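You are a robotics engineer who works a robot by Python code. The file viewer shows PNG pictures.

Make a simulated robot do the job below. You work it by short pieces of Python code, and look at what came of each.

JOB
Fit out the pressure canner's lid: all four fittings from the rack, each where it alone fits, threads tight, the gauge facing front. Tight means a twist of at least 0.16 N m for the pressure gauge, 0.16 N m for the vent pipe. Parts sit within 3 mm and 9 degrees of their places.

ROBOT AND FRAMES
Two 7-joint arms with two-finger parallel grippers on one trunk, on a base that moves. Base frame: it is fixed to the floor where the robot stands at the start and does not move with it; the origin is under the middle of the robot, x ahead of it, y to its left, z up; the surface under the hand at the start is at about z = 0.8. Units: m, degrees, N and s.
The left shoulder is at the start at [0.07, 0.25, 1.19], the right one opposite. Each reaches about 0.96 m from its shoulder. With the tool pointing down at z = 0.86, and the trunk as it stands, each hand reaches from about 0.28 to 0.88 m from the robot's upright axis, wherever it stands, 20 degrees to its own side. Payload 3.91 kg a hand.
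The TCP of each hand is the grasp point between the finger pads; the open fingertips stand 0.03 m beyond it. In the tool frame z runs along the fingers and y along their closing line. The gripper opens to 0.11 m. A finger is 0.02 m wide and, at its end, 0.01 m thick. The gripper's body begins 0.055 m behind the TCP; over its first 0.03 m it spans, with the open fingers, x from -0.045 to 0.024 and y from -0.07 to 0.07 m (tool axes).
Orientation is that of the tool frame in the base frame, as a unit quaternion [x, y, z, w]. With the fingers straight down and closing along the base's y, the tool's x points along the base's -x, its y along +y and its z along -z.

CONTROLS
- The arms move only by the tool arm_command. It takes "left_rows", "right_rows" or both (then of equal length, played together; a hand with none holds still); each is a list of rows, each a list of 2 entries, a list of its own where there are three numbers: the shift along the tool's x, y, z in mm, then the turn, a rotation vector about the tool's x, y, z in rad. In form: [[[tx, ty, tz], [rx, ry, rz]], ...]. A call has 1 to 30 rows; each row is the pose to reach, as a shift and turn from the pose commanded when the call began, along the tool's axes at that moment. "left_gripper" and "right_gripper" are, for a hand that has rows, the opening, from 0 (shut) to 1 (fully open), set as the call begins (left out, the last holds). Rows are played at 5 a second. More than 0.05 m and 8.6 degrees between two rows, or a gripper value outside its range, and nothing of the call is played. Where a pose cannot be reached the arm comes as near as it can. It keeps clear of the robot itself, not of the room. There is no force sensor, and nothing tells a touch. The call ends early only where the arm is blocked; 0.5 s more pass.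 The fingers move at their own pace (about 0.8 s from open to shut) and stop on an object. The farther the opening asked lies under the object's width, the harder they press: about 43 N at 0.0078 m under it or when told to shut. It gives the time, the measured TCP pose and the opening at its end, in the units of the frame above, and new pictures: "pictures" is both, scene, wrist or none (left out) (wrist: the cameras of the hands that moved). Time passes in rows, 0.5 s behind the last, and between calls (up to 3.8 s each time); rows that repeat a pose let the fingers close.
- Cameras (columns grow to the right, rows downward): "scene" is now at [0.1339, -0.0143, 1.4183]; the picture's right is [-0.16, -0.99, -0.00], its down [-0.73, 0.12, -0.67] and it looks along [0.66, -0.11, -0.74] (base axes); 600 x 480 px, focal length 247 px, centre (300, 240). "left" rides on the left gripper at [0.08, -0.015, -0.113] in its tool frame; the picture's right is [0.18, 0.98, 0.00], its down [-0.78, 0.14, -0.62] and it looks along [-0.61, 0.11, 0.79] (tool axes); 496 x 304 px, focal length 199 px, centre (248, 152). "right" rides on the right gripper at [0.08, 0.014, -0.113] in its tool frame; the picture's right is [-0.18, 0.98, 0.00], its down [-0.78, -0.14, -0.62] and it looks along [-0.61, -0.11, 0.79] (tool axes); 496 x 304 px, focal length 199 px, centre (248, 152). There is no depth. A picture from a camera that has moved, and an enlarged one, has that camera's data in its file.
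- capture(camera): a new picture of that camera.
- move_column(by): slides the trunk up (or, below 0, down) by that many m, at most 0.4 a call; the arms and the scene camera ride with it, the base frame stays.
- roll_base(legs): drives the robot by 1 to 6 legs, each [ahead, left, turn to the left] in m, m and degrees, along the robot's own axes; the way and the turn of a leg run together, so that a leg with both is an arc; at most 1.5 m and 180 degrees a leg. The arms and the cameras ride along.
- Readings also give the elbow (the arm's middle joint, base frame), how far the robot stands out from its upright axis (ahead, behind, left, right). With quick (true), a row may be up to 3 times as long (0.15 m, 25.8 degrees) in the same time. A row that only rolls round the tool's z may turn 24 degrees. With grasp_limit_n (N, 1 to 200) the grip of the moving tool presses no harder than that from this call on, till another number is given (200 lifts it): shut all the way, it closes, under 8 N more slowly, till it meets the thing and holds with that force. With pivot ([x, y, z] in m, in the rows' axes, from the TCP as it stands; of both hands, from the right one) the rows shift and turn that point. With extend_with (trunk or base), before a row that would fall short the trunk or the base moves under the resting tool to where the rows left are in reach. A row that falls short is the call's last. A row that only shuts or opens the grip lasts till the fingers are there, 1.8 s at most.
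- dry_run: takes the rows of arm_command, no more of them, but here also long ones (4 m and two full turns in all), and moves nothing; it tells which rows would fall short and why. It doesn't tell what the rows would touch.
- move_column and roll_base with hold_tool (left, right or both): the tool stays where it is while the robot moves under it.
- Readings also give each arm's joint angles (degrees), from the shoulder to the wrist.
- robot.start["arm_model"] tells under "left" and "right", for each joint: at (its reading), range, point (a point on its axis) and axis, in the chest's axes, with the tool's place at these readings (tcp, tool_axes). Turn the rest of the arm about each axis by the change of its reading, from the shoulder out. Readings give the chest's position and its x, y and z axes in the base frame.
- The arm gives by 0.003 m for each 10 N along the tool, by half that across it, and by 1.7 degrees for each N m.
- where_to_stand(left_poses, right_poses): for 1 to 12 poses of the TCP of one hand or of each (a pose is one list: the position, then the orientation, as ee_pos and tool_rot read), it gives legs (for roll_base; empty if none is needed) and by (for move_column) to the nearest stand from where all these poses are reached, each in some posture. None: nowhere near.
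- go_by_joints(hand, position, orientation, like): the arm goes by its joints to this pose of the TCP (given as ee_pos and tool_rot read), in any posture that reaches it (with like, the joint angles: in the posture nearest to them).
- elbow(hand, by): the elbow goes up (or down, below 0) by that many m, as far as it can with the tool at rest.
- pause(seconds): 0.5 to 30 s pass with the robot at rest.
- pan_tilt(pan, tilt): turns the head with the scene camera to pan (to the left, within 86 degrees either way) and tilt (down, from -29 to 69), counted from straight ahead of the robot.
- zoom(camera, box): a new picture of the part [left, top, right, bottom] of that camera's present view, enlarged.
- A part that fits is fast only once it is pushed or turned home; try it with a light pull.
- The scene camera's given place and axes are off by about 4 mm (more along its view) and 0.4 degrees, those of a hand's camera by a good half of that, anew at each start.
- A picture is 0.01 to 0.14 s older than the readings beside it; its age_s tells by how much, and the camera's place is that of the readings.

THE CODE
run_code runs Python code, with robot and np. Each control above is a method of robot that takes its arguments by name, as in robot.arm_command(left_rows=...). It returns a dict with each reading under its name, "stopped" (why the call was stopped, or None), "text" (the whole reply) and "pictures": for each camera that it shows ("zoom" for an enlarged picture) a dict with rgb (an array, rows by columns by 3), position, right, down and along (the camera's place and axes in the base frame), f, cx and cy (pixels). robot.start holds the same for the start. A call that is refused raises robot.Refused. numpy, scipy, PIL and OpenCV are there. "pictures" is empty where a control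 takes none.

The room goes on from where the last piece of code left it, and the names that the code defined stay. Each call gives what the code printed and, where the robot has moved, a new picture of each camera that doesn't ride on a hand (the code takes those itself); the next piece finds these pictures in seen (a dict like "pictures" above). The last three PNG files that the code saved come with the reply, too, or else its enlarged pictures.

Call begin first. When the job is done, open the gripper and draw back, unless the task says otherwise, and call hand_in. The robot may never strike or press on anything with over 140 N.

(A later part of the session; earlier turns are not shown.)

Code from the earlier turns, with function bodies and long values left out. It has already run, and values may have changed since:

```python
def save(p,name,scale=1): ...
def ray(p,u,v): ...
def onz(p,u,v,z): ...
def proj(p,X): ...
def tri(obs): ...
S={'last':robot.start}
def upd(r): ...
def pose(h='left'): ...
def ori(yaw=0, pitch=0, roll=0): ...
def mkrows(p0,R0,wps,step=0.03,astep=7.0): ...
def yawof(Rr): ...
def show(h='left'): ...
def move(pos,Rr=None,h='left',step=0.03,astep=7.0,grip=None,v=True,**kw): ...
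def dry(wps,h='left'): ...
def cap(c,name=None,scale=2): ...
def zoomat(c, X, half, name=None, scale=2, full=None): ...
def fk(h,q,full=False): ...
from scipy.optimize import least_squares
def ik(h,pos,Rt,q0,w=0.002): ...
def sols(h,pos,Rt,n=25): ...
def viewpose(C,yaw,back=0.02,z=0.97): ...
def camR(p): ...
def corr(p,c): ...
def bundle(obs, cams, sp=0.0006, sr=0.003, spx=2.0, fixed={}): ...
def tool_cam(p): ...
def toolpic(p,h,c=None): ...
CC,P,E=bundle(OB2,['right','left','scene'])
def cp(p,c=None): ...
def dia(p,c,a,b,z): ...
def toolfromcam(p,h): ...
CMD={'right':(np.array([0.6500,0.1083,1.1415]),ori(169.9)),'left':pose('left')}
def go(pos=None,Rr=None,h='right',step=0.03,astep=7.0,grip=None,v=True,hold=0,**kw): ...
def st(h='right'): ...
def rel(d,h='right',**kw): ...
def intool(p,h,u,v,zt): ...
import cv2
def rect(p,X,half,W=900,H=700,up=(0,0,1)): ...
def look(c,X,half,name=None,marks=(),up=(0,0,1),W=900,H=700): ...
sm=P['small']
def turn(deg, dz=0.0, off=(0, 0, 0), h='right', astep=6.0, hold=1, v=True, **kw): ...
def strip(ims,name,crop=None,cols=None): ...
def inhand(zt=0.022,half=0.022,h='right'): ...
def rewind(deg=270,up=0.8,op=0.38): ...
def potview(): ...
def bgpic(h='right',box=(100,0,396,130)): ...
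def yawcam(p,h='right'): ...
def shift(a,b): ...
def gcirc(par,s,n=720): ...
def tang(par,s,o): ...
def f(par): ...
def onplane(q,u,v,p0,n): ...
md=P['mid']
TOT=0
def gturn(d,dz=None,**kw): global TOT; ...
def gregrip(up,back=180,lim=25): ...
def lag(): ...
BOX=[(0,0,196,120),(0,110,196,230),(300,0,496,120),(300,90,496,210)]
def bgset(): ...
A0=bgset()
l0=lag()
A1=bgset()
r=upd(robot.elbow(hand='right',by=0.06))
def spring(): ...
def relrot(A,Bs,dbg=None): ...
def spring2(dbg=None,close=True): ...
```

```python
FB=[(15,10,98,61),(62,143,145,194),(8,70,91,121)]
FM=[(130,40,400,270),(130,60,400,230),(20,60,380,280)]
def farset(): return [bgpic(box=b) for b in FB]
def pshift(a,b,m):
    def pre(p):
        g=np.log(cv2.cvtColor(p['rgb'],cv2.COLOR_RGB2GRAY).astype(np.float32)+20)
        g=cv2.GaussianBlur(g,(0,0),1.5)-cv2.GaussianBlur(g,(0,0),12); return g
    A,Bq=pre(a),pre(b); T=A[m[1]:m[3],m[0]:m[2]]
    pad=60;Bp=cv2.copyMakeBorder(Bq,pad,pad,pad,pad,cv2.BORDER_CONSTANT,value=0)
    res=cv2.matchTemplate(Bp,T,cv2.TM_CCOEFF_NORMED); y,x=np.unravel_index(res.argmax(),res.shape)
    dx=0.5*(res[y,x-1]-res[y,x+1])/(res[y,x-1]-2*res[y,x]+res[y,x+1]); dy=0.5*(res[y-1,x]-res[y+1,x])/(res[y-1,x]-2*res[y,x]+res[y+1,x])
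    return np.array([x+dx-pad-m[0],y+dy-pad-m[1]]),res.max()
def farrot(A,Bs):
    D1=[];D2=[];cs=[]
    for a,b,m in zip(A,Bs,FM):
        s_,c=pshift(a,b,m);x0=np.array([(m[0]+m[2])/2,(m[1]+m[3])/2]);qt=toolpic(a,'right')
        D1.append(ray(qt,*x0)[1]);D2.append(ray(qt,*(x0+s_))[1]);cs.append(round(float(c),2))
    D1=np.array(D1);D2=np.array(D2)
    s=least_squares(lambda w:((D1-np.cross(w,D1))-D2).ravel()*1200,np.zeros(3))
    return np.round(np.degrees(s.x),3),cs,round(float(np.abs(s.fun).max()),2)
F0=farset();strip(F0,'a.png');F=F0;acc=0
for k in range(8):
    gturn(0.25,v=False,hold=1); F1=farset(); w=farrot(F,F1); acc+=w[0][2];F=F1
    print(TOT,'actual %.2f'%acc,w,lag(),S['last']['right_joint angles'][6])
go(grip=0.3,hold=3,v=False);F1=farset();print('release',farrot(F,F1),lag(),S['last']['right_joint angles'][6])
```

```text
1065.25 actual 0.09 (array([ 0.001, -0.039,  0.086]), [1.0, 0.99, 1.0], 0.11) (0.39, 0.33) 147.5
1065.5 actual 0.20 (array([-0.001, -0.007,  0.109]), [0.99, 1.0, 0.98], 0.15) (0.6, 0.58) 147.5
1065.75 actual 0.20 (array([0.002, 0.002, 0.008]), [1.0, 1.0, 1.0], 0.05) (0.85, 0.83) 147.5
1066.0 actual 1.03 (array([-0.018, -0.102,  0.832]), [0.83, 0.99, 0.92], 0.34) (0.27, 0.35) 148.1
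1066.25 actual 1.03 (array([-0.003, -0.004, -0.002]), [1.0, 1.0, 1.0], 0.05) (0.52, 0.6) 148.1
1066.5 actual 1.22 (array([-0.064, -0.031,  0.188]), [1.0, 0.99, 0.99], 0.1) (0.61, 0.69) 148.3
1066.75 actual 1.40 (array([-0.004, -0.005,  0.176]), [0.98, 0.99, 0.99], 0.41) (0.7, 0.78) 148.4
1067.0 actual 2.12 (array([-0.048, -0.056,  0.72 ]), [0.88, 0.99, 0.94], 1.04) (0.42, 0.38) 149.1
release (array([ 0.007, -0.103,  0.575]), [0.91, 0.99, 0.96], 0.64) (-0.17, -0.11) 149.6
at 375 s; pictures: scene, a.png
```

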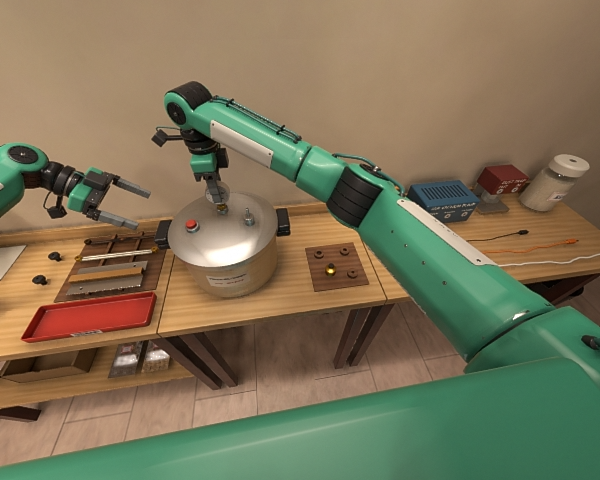

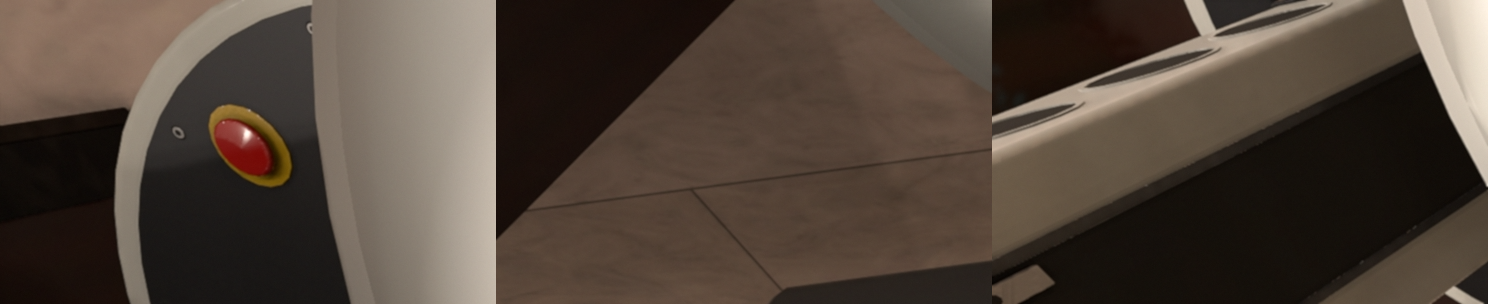

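```python
F=farset();acc=0;ls=[]
for k in range(12):
    turn(0.25,0,v=False,hold=1); F1=farset(); w=farrot(F,F1); acc+=w[0][2];F=F1
    l=lag();ls.append(l[0])
    print(0.25*(k+1),'actual %.2f'%acc,w[0],l,S['last']['right_joint angles'][6])
print(np.mean(ls),np.max(ls))
turn(-3,0,hold=1)
```

```text
0.25 actual -0.01 [-0.007 -0.007 -0.008] (0.09, 0.14) 149.6
0.5 actual -0.04 [-0.013 -0.005 -0.033] (0.33, 0.39) 149.6
0.75 actual 0.41 [-0.441  0.417  0.446] (0.17, 0.16) 150.4
1.0 actual 0.92 [ 0.015 -0.124  0.514] (-0.11, -0.08) 150.9
1.25 actual 0.95 [ 0.004 -0.03   0.031] (0.14, 0.17) 150.9
1.5 actual 1.54 [ 0.003 -0.11   0.59 ] (-0.23, -0.06) 151.6
1.75 actual 1.54 [ 0.016 -0.022  0.002] (0.04, 0.19) 151.6
2.0 actual 2.06 [ 0.024 -0.114  0.517] (-0.15, -0.05) 152.1
2.25 actual 2.06 [0.003 0.007 0.   ] (0.1, 0.2) 152.1
2.5 actual 2.06 [-0.001 -0.     0.003] (0.35, 0.45) 152.1
2.75 actual 2.56 [ 0.029 -0.052  0.499] (0.25, 0.13) 152.4
3.0 actual 2.58 [-0.01  -0.013  0.014] (0.5, 0.38) 152.4
0.12333333333333334 0.5
right t 383.0 cmd [0.6734 0.1155 1.0749] yaw -92.0 | meas-cmd mm [ 0.3 -0.  -1.4] deg [-0.16 -0.16 -0.11] w 0.0332 J7 149.9
at 383 s; pictures: scene, 810_zoom.png, 811_zoom.png, 812_zoom.png
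```

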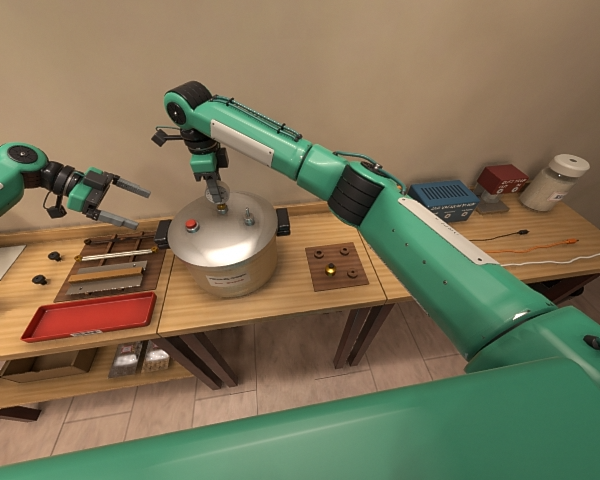

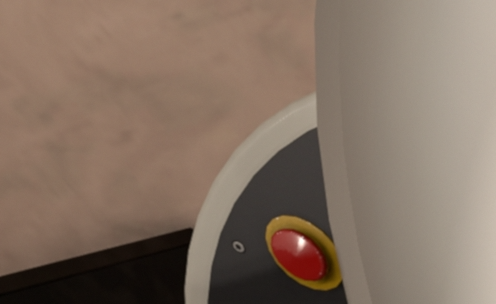

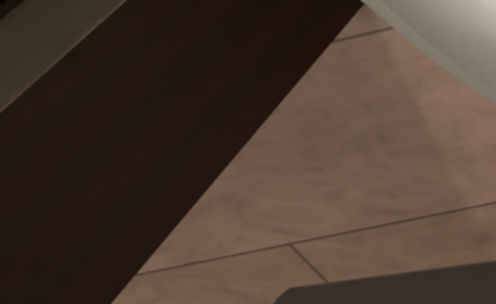

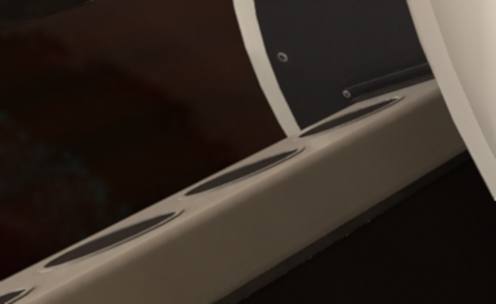

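```python
go(grip=0.45,hold=2,v=False)
zc=CMD['right'][0][2]
rel([0,0,75],step=0.015,hold=2)
Gc=md+[0,0,0.051]
gs=look('scene',Gc,0.04,'a.png')
ga=zoomat('right',Gc,0.045,'b.png')
gp=look('scene',[0.6,0.115,0.97],0.14,'c.png',W=1200,H=900)
```

```text
right t 385.5 cmd [0.6734 0.1155 1.1499] yaw -92.0 | meas-cmd mm [-0.8  0.5 -0.6] deg [ 0.32 -0.17 -0.11] w 0.0494 J7 149.1
at 386 s; pictures: scene, a.png, b.png, c.png
```

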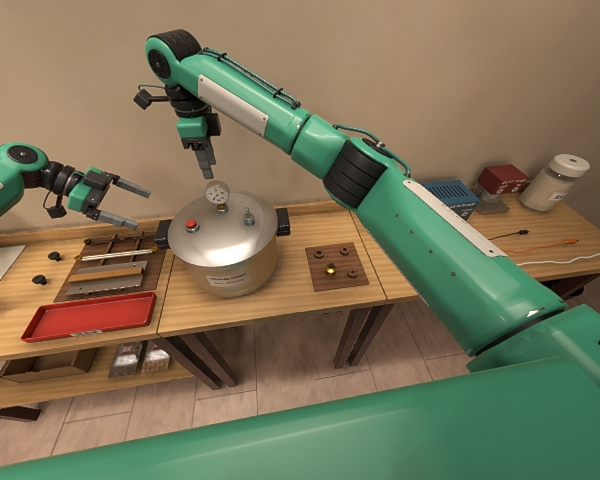

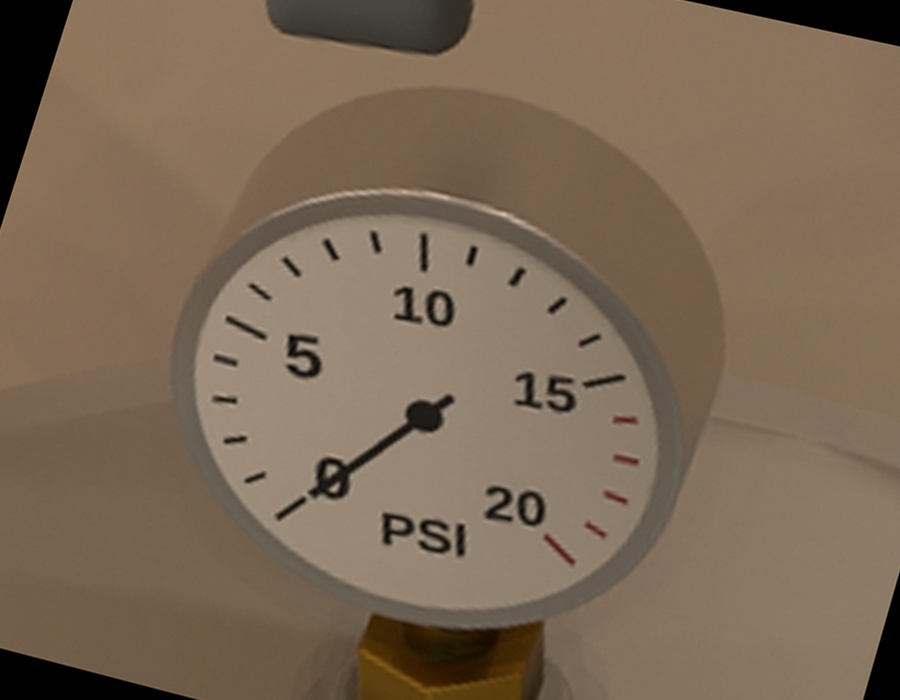

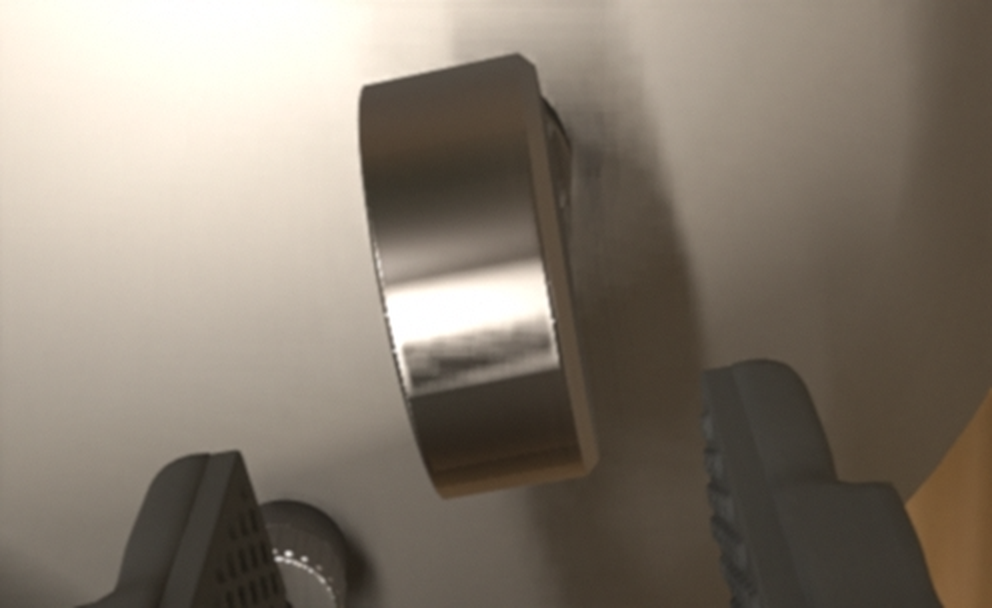

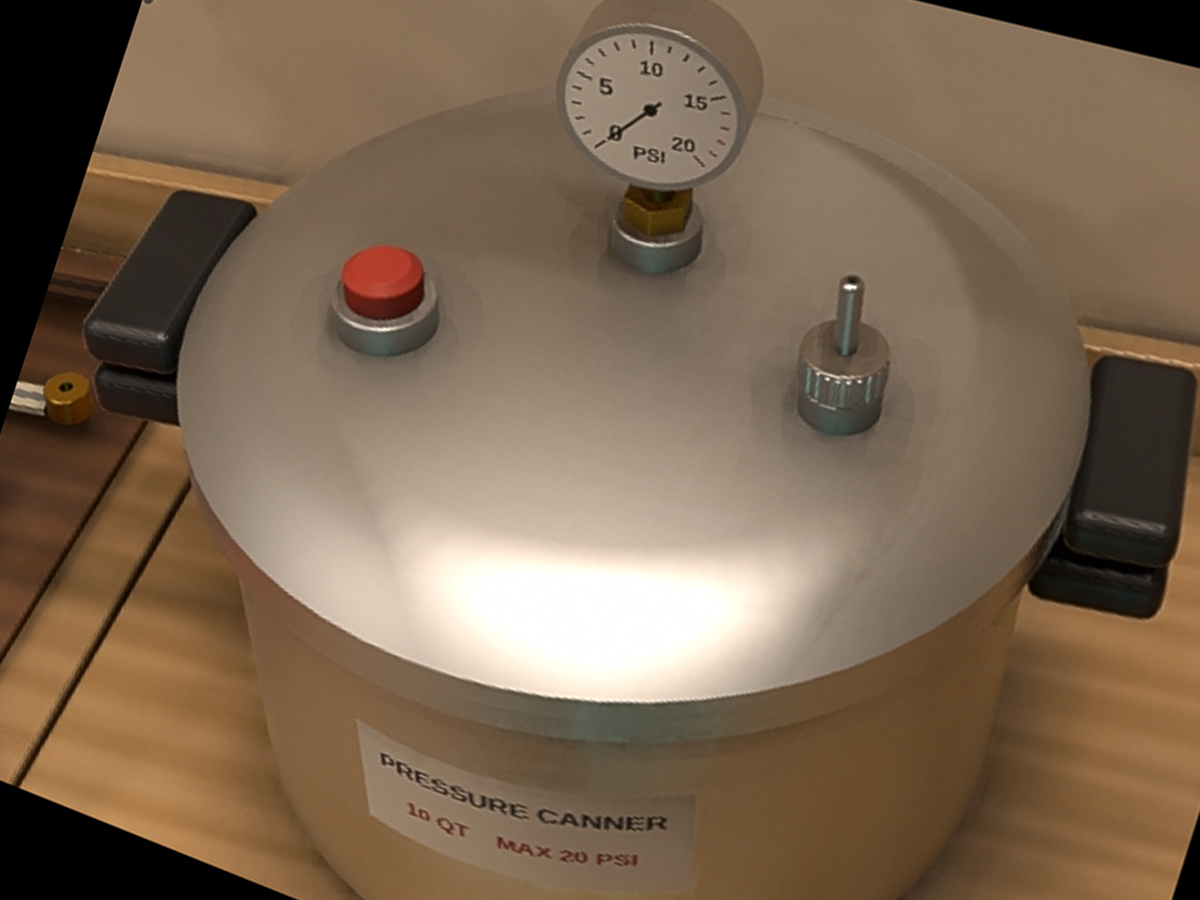

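```python
def head(q,a,b,z):
    A=onz(q,*a,z);Bq=onz(q,*b,z);return round(float(np.degrees(np.arctan2(-(A-Bq)[0],(A-Bq)[1]))),2),np.round((A+Bq)/2,4)
print('gauge',head(gs,(276,519),(574,564),1.04),head(gs,(227,318),(625,377),1.066))
print('pot bosses',head(gp,(384,266),(851,281),1.0),onz(gp,384,266,1.0066+0.012),onz(gp,851,281,1.0063+0.038))
print('label',head(gp,(358,720),(696,797),0.93),'handles',head(gp,(128,332),(1120,531),0.985))
qb=cp(ga)
def f(par):
    res=[];par=np.r_[par[:3],0.0292,par[3],0.0113]
    for q,s,pts in [(qb,par[5],[(363,87),(443,497)]),(qb,-par[5],[(519,54),(587,474)])]:
        T=sorted([proj(q,X)*2 for X in tang(par,s,q['position'])],key=lambda x:x[1])
        res+=list((np.array(T)-pts).ravel())
    return res
s=least_squares(f,[*Gc,0],x_scale=0.001);print(s.x,np.degrees(s.x[3]),np.round(s.fun,1))
```

```text
gauge (-0.96, array([0.6592, 0.1153, 1.04  ])) (-1.33, array([0.6607, 0.1155, 1.066 ]))
pot bosses (12.19, array([0.6491, 0.1227, 1.    ])) [0.6126 0.1867 1.0186] [0.612  0.0441 1.0443]
label (-0.71, array([0.5084, 0.1135, 0.93  ])) handles (-1.08, array([0.5951, 0.1134, 0.985 ]))
[ 0.672   0.1159  1.0585 -0.0199] -1.1388170198089282 [-1.6  1.  -2.4  0.5  2.1  0.5  1.8 -2.1]
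at 386 s; pictures: none, as the robot has not moved
```

```python
go([CMD['right'][0][0],CMD['right'][0][1],zc],ori(-91.3),step=0.012,hold=2)
go(grip=0.0,hold=5,grasp_limit_n=40); print(lag())
ls=[]
for k in range(18):
    gturn(0.25,v=False,hold=1); ls.append(lag())
ls=np.array(ls);print(ls.T,ls[3:].mean(0))
go(grip=0.3,hold=3);print(lag())
lf=[]
turn(-3,0,v=False)
for k in range(18):
    turn(0.25,0,v=False,hold=1); lf.append(lag())
lf=np.array(lf);print(lf.T,lf[3:].mean(0))
print('twist N m',(ls[3:].mean(0)-lf[3:].mean(0))/1.7)
go(grip=0.45,hold=2,v=False)
rel([0,0,75],step=0.015,hold=2)
gs=look('scene',Gc,0.04,'a.png')
```

```text
right t 387.4 cmd [0.6734 0.1155 1.0749] yaw -91.3 | meas-cmd mm [-1.2  1.4  0.2] deg [ 0.08 -0.08  0.17] w 0.0494 J7 149.7
right t 389.2 cmd [0.6734 0.1155 1.0749] yaw -91.3 | meas-cmd mm [-1.1 -0.7 -0.9] deg [ 0.08 -0.08  0.17] w 0.0234 J7 149.6
(0.17, 0.17)
[[0.42 0.37 0.54 0.75 0.41 0.64 0.41 0.66 0.9  0.47 0.71 0.41 0.65 0.9
  0.48 0.72 0.46 0.71]
 [0.42 0.5  0.59 0.84 0.44 0.69 0.37 0.62 0.87 0.4  0.65 0.41 0.66 0.91
  0.59 0.84 0.44 0.69]] [0.6187 0.628 ]
right t 399.4 cmd [0.6734 0.1155 1.0748] yaw -95.8 | meas-cmd mm [0.4 0.5 0.1] deg [-0.08 -0.08  0.21] w 0.0331 J7 153.8
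(0.28, 0.21)
[[ 0.21  0.46  0.14 -0.    0.13 -0.02  0.22  0.47  0.07  0.36  0.22  0.47
   0.17 -0.03  0.12 -0.07  0.18 -0.13]
 [ 0.13  0.38  0.06 -0.01  0.24 -0.16  0.09  0.34  0.11  0.36  0.28  0.53
   0.14 -0.02  0.23 -0.09  0.16 -0.08]] [0.144  0.1413]
twist N m [0.2792 0.2863]
right t 413.0 cmd [0.6734 0.1155 1.1498] yaw -97.3 | meas-cmd mm [ 0.9 -0.4 -0.4] deg [ 0.01  0.16 -0.08] w 0.0493 J7 154.2
at 413 s; pictures: scene, a.png
```

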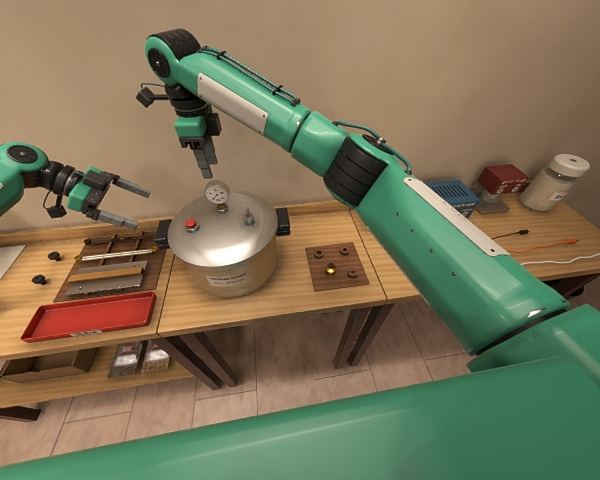

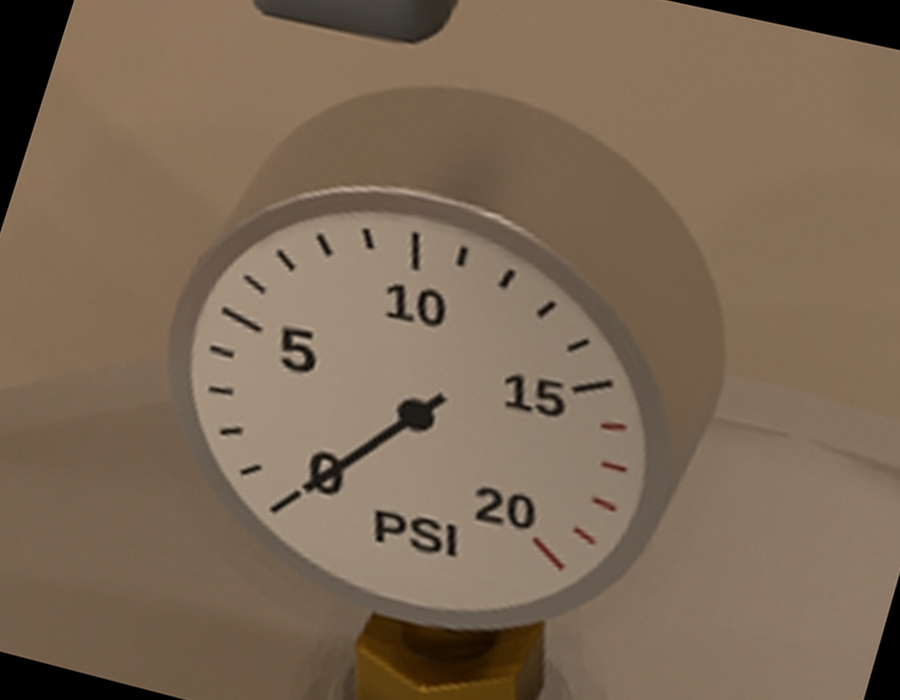

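```python
print('gauge',head(gs,(271,511),(563,568),1.04),head(gs,(223,309),(612,384),1.066))
kn=P['knob']
go([0.62,-0.05,1.16],ori(0))
go([kn[0],kn[1]-0.02,1.15],ori(95))
go([kn[0],kn[1]-0.02,1.12],ori(180))
go([kn[0],kn[1],0.89],ori(180),grip=0.48,hold=2)
print(S['last']['right_joint angles'],S['last']['right_elbow'])
a=zoomat('right',kn,0.04,'a.png')
c=look('scene',kn+[0,0,0.0],0.06,'c.png')
qt=toolpic(a,'right'); print(proj(qt,(0,0,0.8893-kn[2]))*2)
```

```text
gauge (-4.86, array([0.6594, 0.1163, 1.04  ])) (-5.42, array([0.6607, 0.1166, 1.066 ]))
right t 416.2 cmd [ 0.62 -0.05  1.16] yaw -0.0 | meas-cmd mm [-0.1  0.4  0.4] deg [0.11 0.11 0.34] w 0.0493 J7 65.1
right t 419.6 cmd [ 0.5503 -0.1948  1.15  ] yaw 95.0 | meas-cmd mm [ 1.4  0.3 -0.2] deg [-0.24 -0.09  0.19] w 0.0493 J7 -29.7
right t 422.7 cmd [ 0.5503 -0.1948  1.12  ] yaw 180.0 | meas-cmd mm [-1.  -0.3 -0.6] deg [-0.11 -0.23  0.  ] w 0.0493 J7 -114.9
right t 424.8 cmd [ 0.5503 -0.1748  0.89  ] yaw 180.0 | meas-cmd mm [-0.2  0.4  0. ] deg [-0.23 -0.11  0.  ] w 0.0524 J7 -116.5
[66.9, 40.9, -80.7, 105.5, 71.3, -88.7, -116.5] [0.3606, -0.4968, 1.0937]
[493.5118 292.3253]
at 425 s; pictures: scene, a.png, c.png
```

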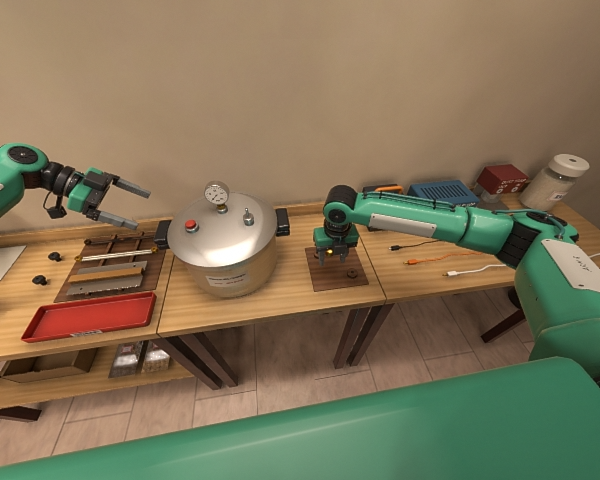

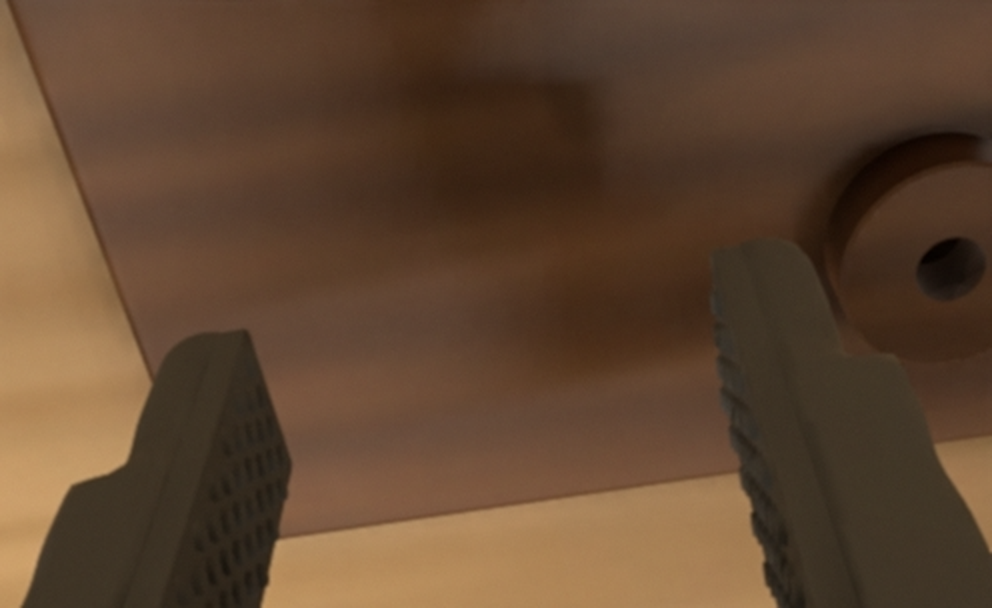

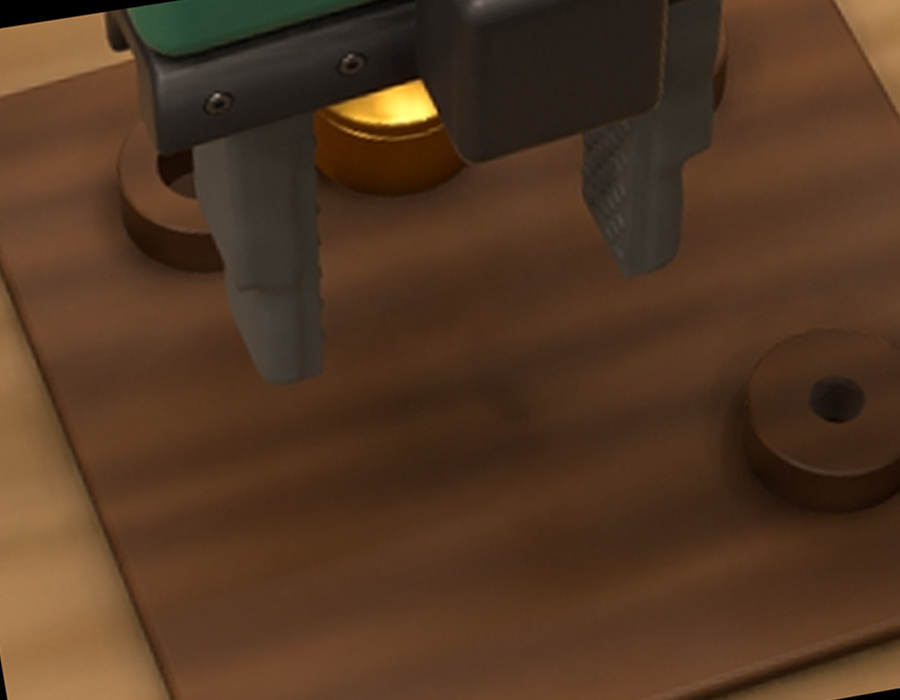

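```python
rel([0,0,70],step=0.015,hold=2)
w1=zoomat('right',[0.60,-0.195,0.83],0.07,'a.png')
go([0.53,-0.2,1.0],ori(90),hold=2)
w2=zoomat('right',[0.60,-0.195,0.83],0.06,'b.png')
w3=look('scene',[0.60,-0.195,0.82],0.08,'c.png')
```

```text
right t 427.2 cmd [ 0.5503 -0.1748  0.96  ] yaw 180.0 | meas-cmd mm [-0.8  0.7 -0.5] deg [-0.11 -0.11  0.  ] w 0.0524 J7 -115.2
right t 430.3 cmd [ 0.53 -0.2   1.  ] yaw 90.0 | meas-cmd mm [ 0.4 -0.2 -1.2] deg [ 0.24 -0.24  0.  ] w 0.0524 J7 -25.8
at 430 s; pictures: scene, a.png, b.png, c.png
```

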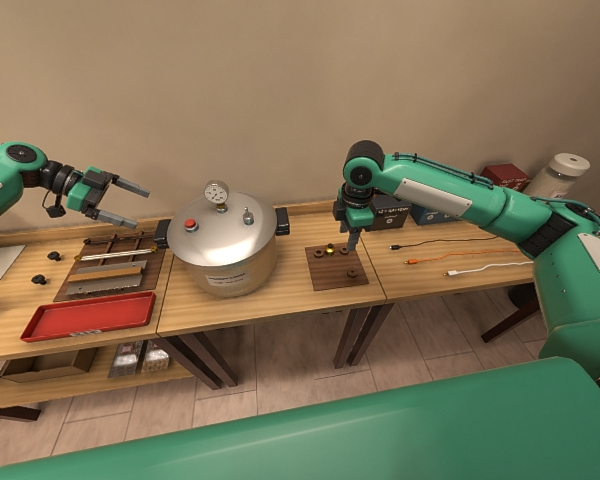

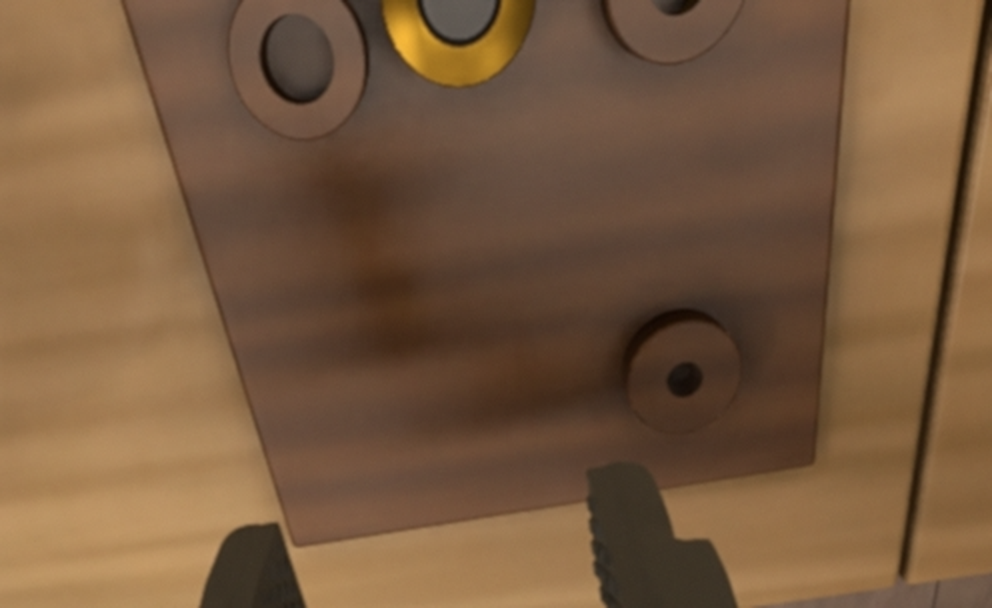

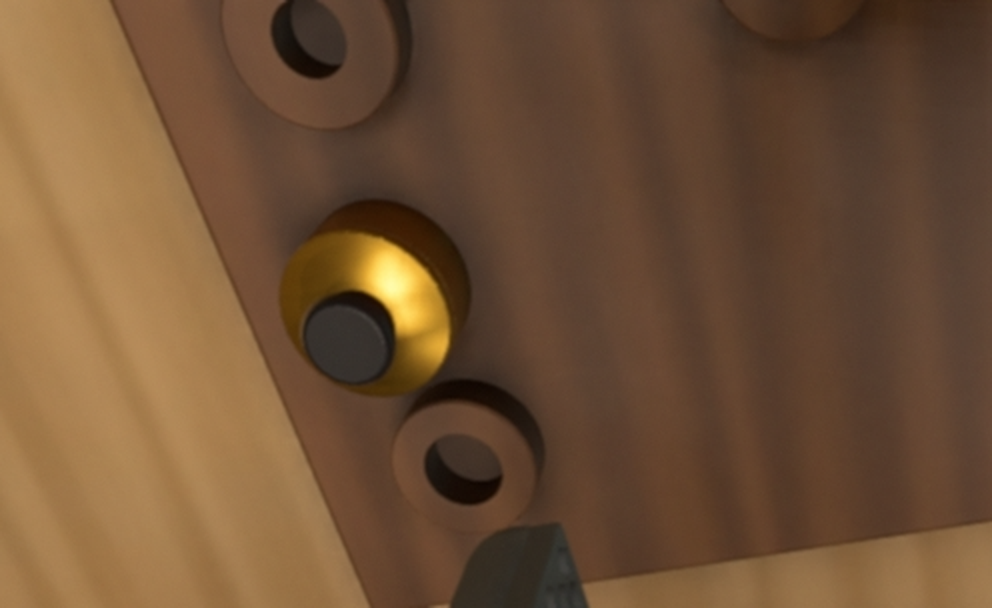

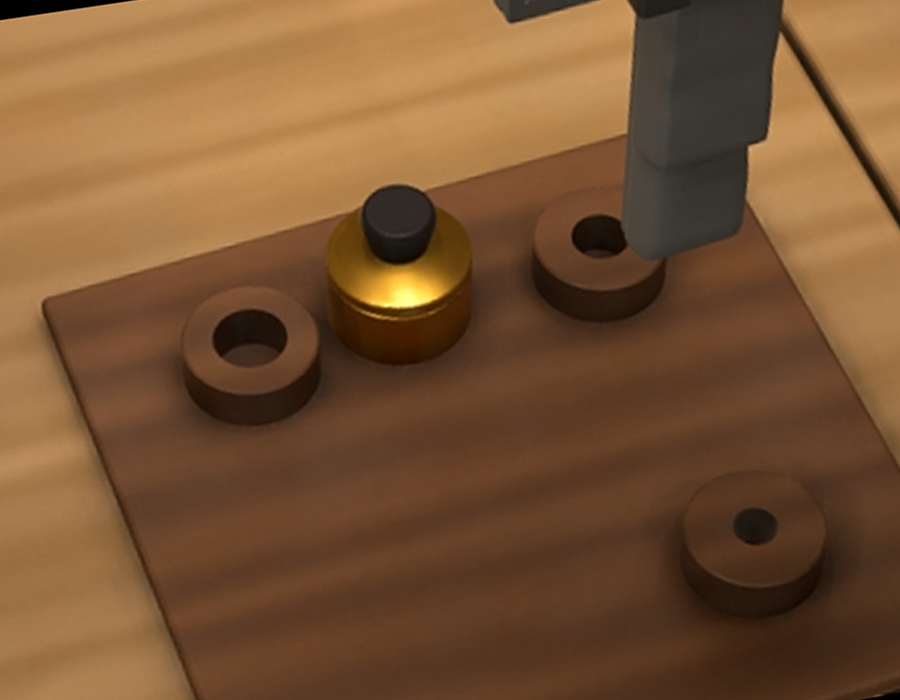

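```python
X,e=tri([(cp(w2),348/2,342/2),(w3,398,212)]);print(X,e)
print(onz(cp(w2),174,171,kn[2]),onz(w3,398,212,kn[2]))
print('ring check',onz(cp(w2),463/2,468/2,P['ring'][2]),onz(w3,250,338,P['ring'][2]),P['ring'])
K=(onz(cp(w2),174,171,kn[2])+onz(w3,398,212,kn[2]))/2
go([K[0],K[1],0.96],ori(90),hold=1)
go([K[0],K[1],0.885],ori(90),step=0.012,hold=2)
a=zoomat('right',K,0.04,'a.png')
c=look('scene',K+[0,0,0.0],0.06,'c.png')
qt=toolpic(a,'right'); print(proj(qt,(0,0,0.8843-kn[2]))*2)
```

```text
[ 0.6264 -0.1924  0.841 ] [array([ 0.3, -0.3]), array([-0.5, -0.5])]
[ 0.627  -0.1919  0.8398] [ 0.6272 -0.1928  0.8398]
ring check [ 0.6218 -0.1536  0.8183] [ 0.6212 -0.1539  0.8183] [ 0.6213 -0.1537  0.8183]
right t 431.7 cmd [ 0.6271 -0.1924  0.96  ] yaw 90.0 | meas-cmd mm [-0.   1.5  0.8] deg [ 0.41 -0.08  0.16] w 0.0524 J7 -37.3
right t 433.6 cmd [ 0.6271 -0.1924  0.885 ] yaw 90.0 | meas-cmd mm [-0.2  0.1 -0.4] deg [ 0.24 -0.08  0.16] w 0.0524 J7 -38.9
[486.7003 293.3361]
at 434 s; pictures: scene, a.png, c.png
```

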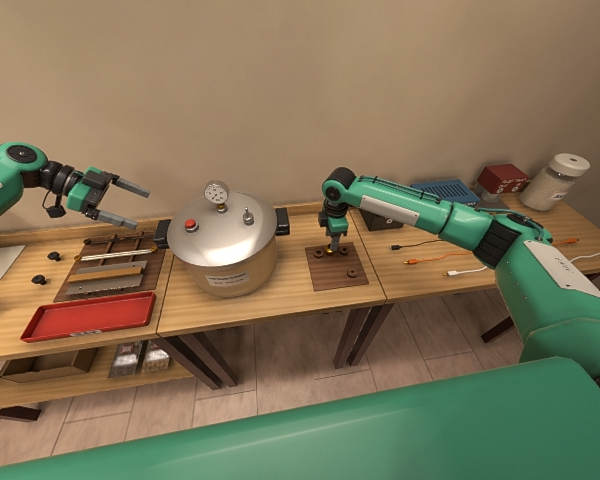

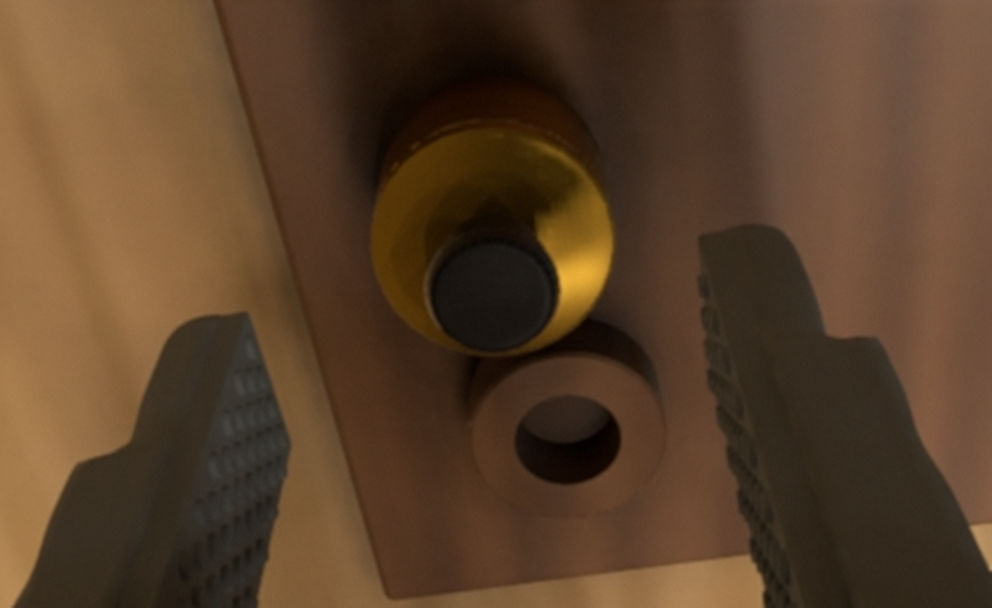

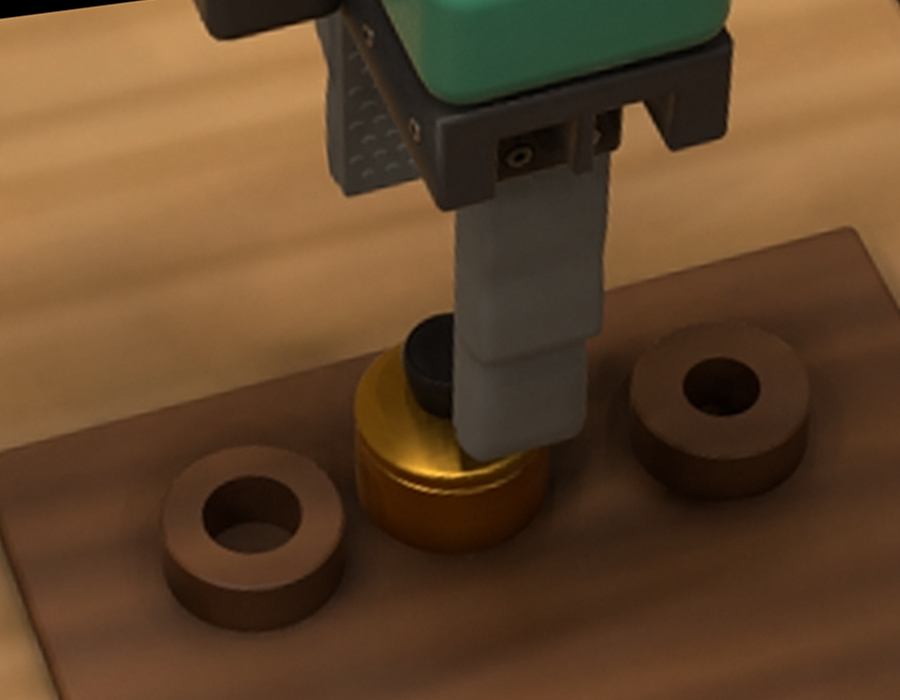

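```python
go([K[0]-0.0006,K[1],0.8415],ori(90),step=0.008,hold=2)
a=inhand(0.012,0.03)
go(grip=0.0,hold=6,grasp_limit_n=25)
b=inhand(0.012,0.03)
rel([0,0,40],step=0.006)
c=inhand(0.012,0.03);strip([a,b,c],'a.png')
rel([0,0,60],step=0.02)
d=look('scene',K+[0,0,0.06],0.08,'c.png')
```

```text
right t 435.3 cmd [ 0.6265 -0.1924  0.8415] yaw 90.0 | meas-cmd mm [-0.2 -0.  -1.4] deg [ 0.24 -0.08  0.16] w 0.0524 J7 -40.1
right t 437.7 cmd [ 0.6265 -0.1924  0.8415] yaw 90.0 | meas-cmd mm [ 0.5 -0.4 -1.8] deg [0.   0.16 0.  ] w 0.0336 J7 -40.3
right t 439.5 cmd [ 0.6265 -0.1924  0.8815] yaw 90.0 | meas-cmd mm [ 0.4  0.7 -2.1] deg [0.   0.16 0.  ] w 0.0336 J7 -39.1
right t 440.5 cmd [ 0.6265 -0.1924  0.9415] yaw 90.0 | meas-cmd mm [ 0.5  1.5 -1.8] deg [0.   0.16 0.  ] w 0.0336 J7 -37.8
at 441 s; pictures: scene, a.png, c.png
```

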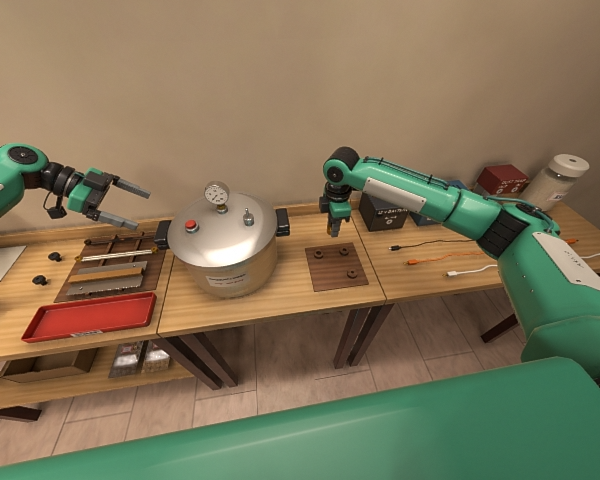

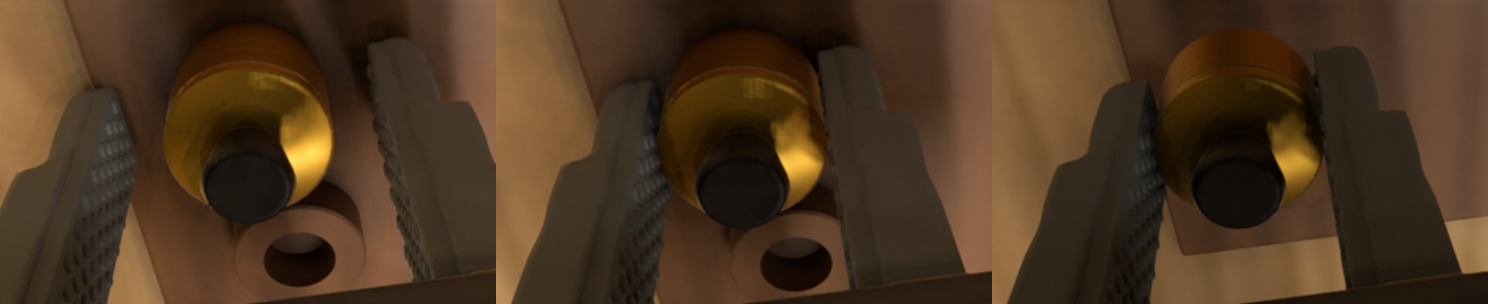

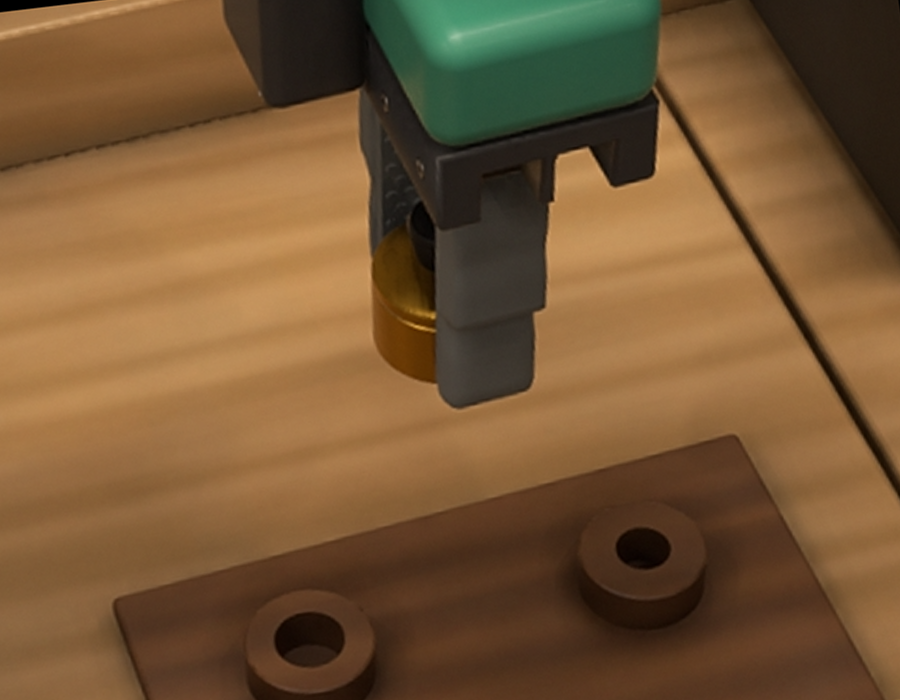

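```python
go([0.615,-0.19,1.14],ori(90))
go([0.612,-0.12,1.14],ori(180))
go([sm[0],sm[1],1.14],ori(180))
go([0.62,0.31,1.045],ori(-90,50),'left',hold=1)
go([sm[0],sm[1],1.092],ori(180),step=0.01,hold=2)
T=sm+[0,0,0.038]
a=look('left',T+[0,0,0.005],0.04,'a.png');print(a['right'])
b=look('scene',T+[0,0,0.005],0.04,'b.png');print(b['right'])
```

```text
right t 442.4 cmd [ 0.615 -0.19   1.14 ] yaw 90.0 | meas-cmd mm [-0.5  0.7 -1.4] deg [0.   0.16 0.16] w 0.0336 J7 -33.1
right t 445.8 cmd [ 0.612 -0.12   1.14 ] yaw -180.0 | meas-cmd mm [-0.4  1.  -0.7] deg [-0.   -0.    0.11] w 0.0336 J7 -116.9
right t 447.6 cmd [0.6123 0.0439 1.14  ] yaw 180.0 | meas-cmd mm [-0.2 -0.   1.2] deg [-0. -0.  0.] w 0.0336 J7 -109.5
left t 448.6 cmd [0.62  0.31  1.045] yaw -90.0 | meas-cmd mm [-0.2 -3.1  0.6] deg [ 0.17 -0.03 -0.07] w 0.1101 J7 -70.5
right t 450.3 cmd [0.6123 0.0439 1.092 ] yaw 180.0 | meas-cmd mm [-0.6  1.1 -0.8] deg [-0. -0.  0.] w 0.0336 J7 -109.0
[-0.9998 -0.0211  0.    ]
[ 0.1145 -0.9934  0.    ]
at 450 s; pictures: scene, a.png, b.png
```

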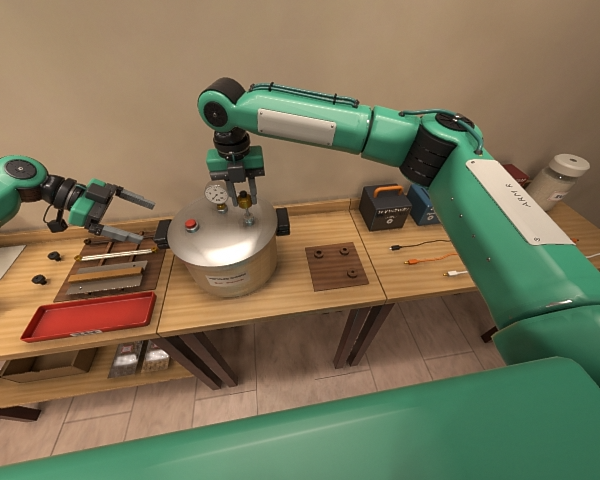

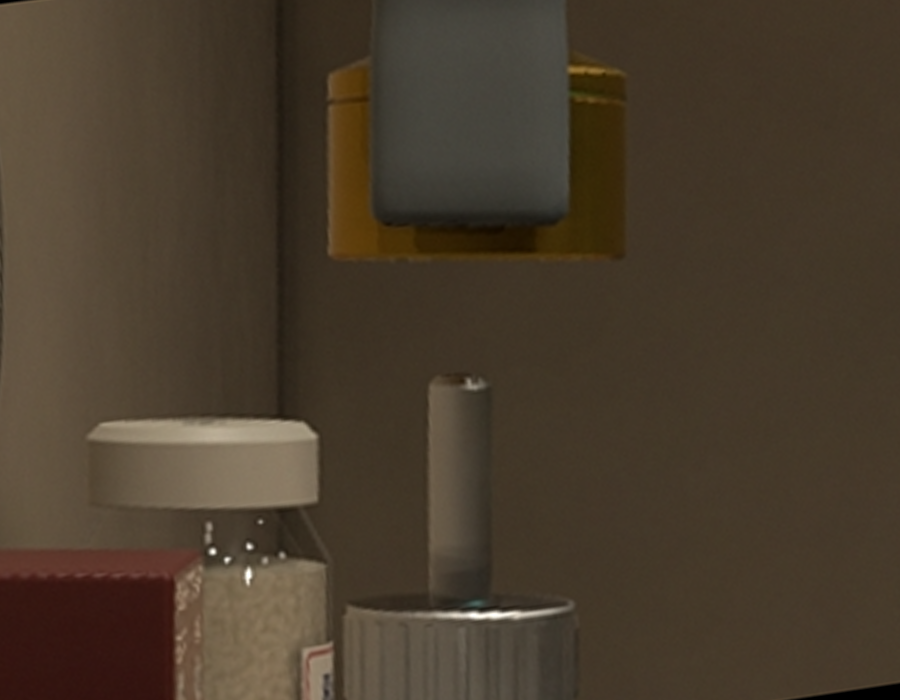

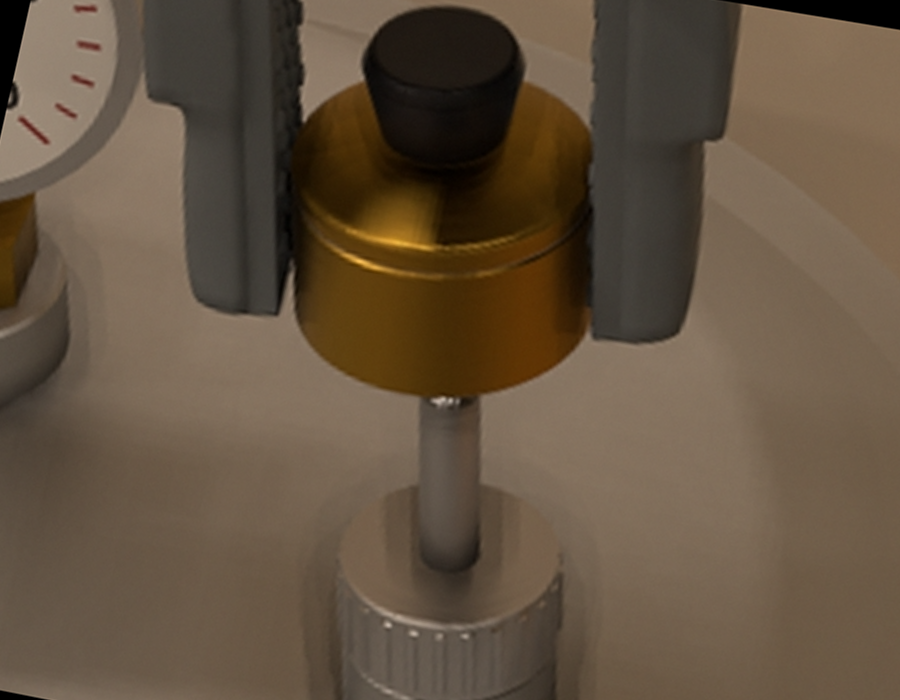

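```python
rel([1.4,-0.5,-11.5],step=0.003,hold=2)
a=look('left',T,0.03,'a.png')
b=look('scene',T,0.035,'b.png')
```

```text
right t 451.6 cmd [0.6137 0.0434 1.0805] yaw 180.0 | meas-cmd mm [-2.3  0.3 -1. ] deg [-0. -0.  0.] w 0.0336 J7 -109.1
at 452 s; pictures: scene, a.png, b.png
```

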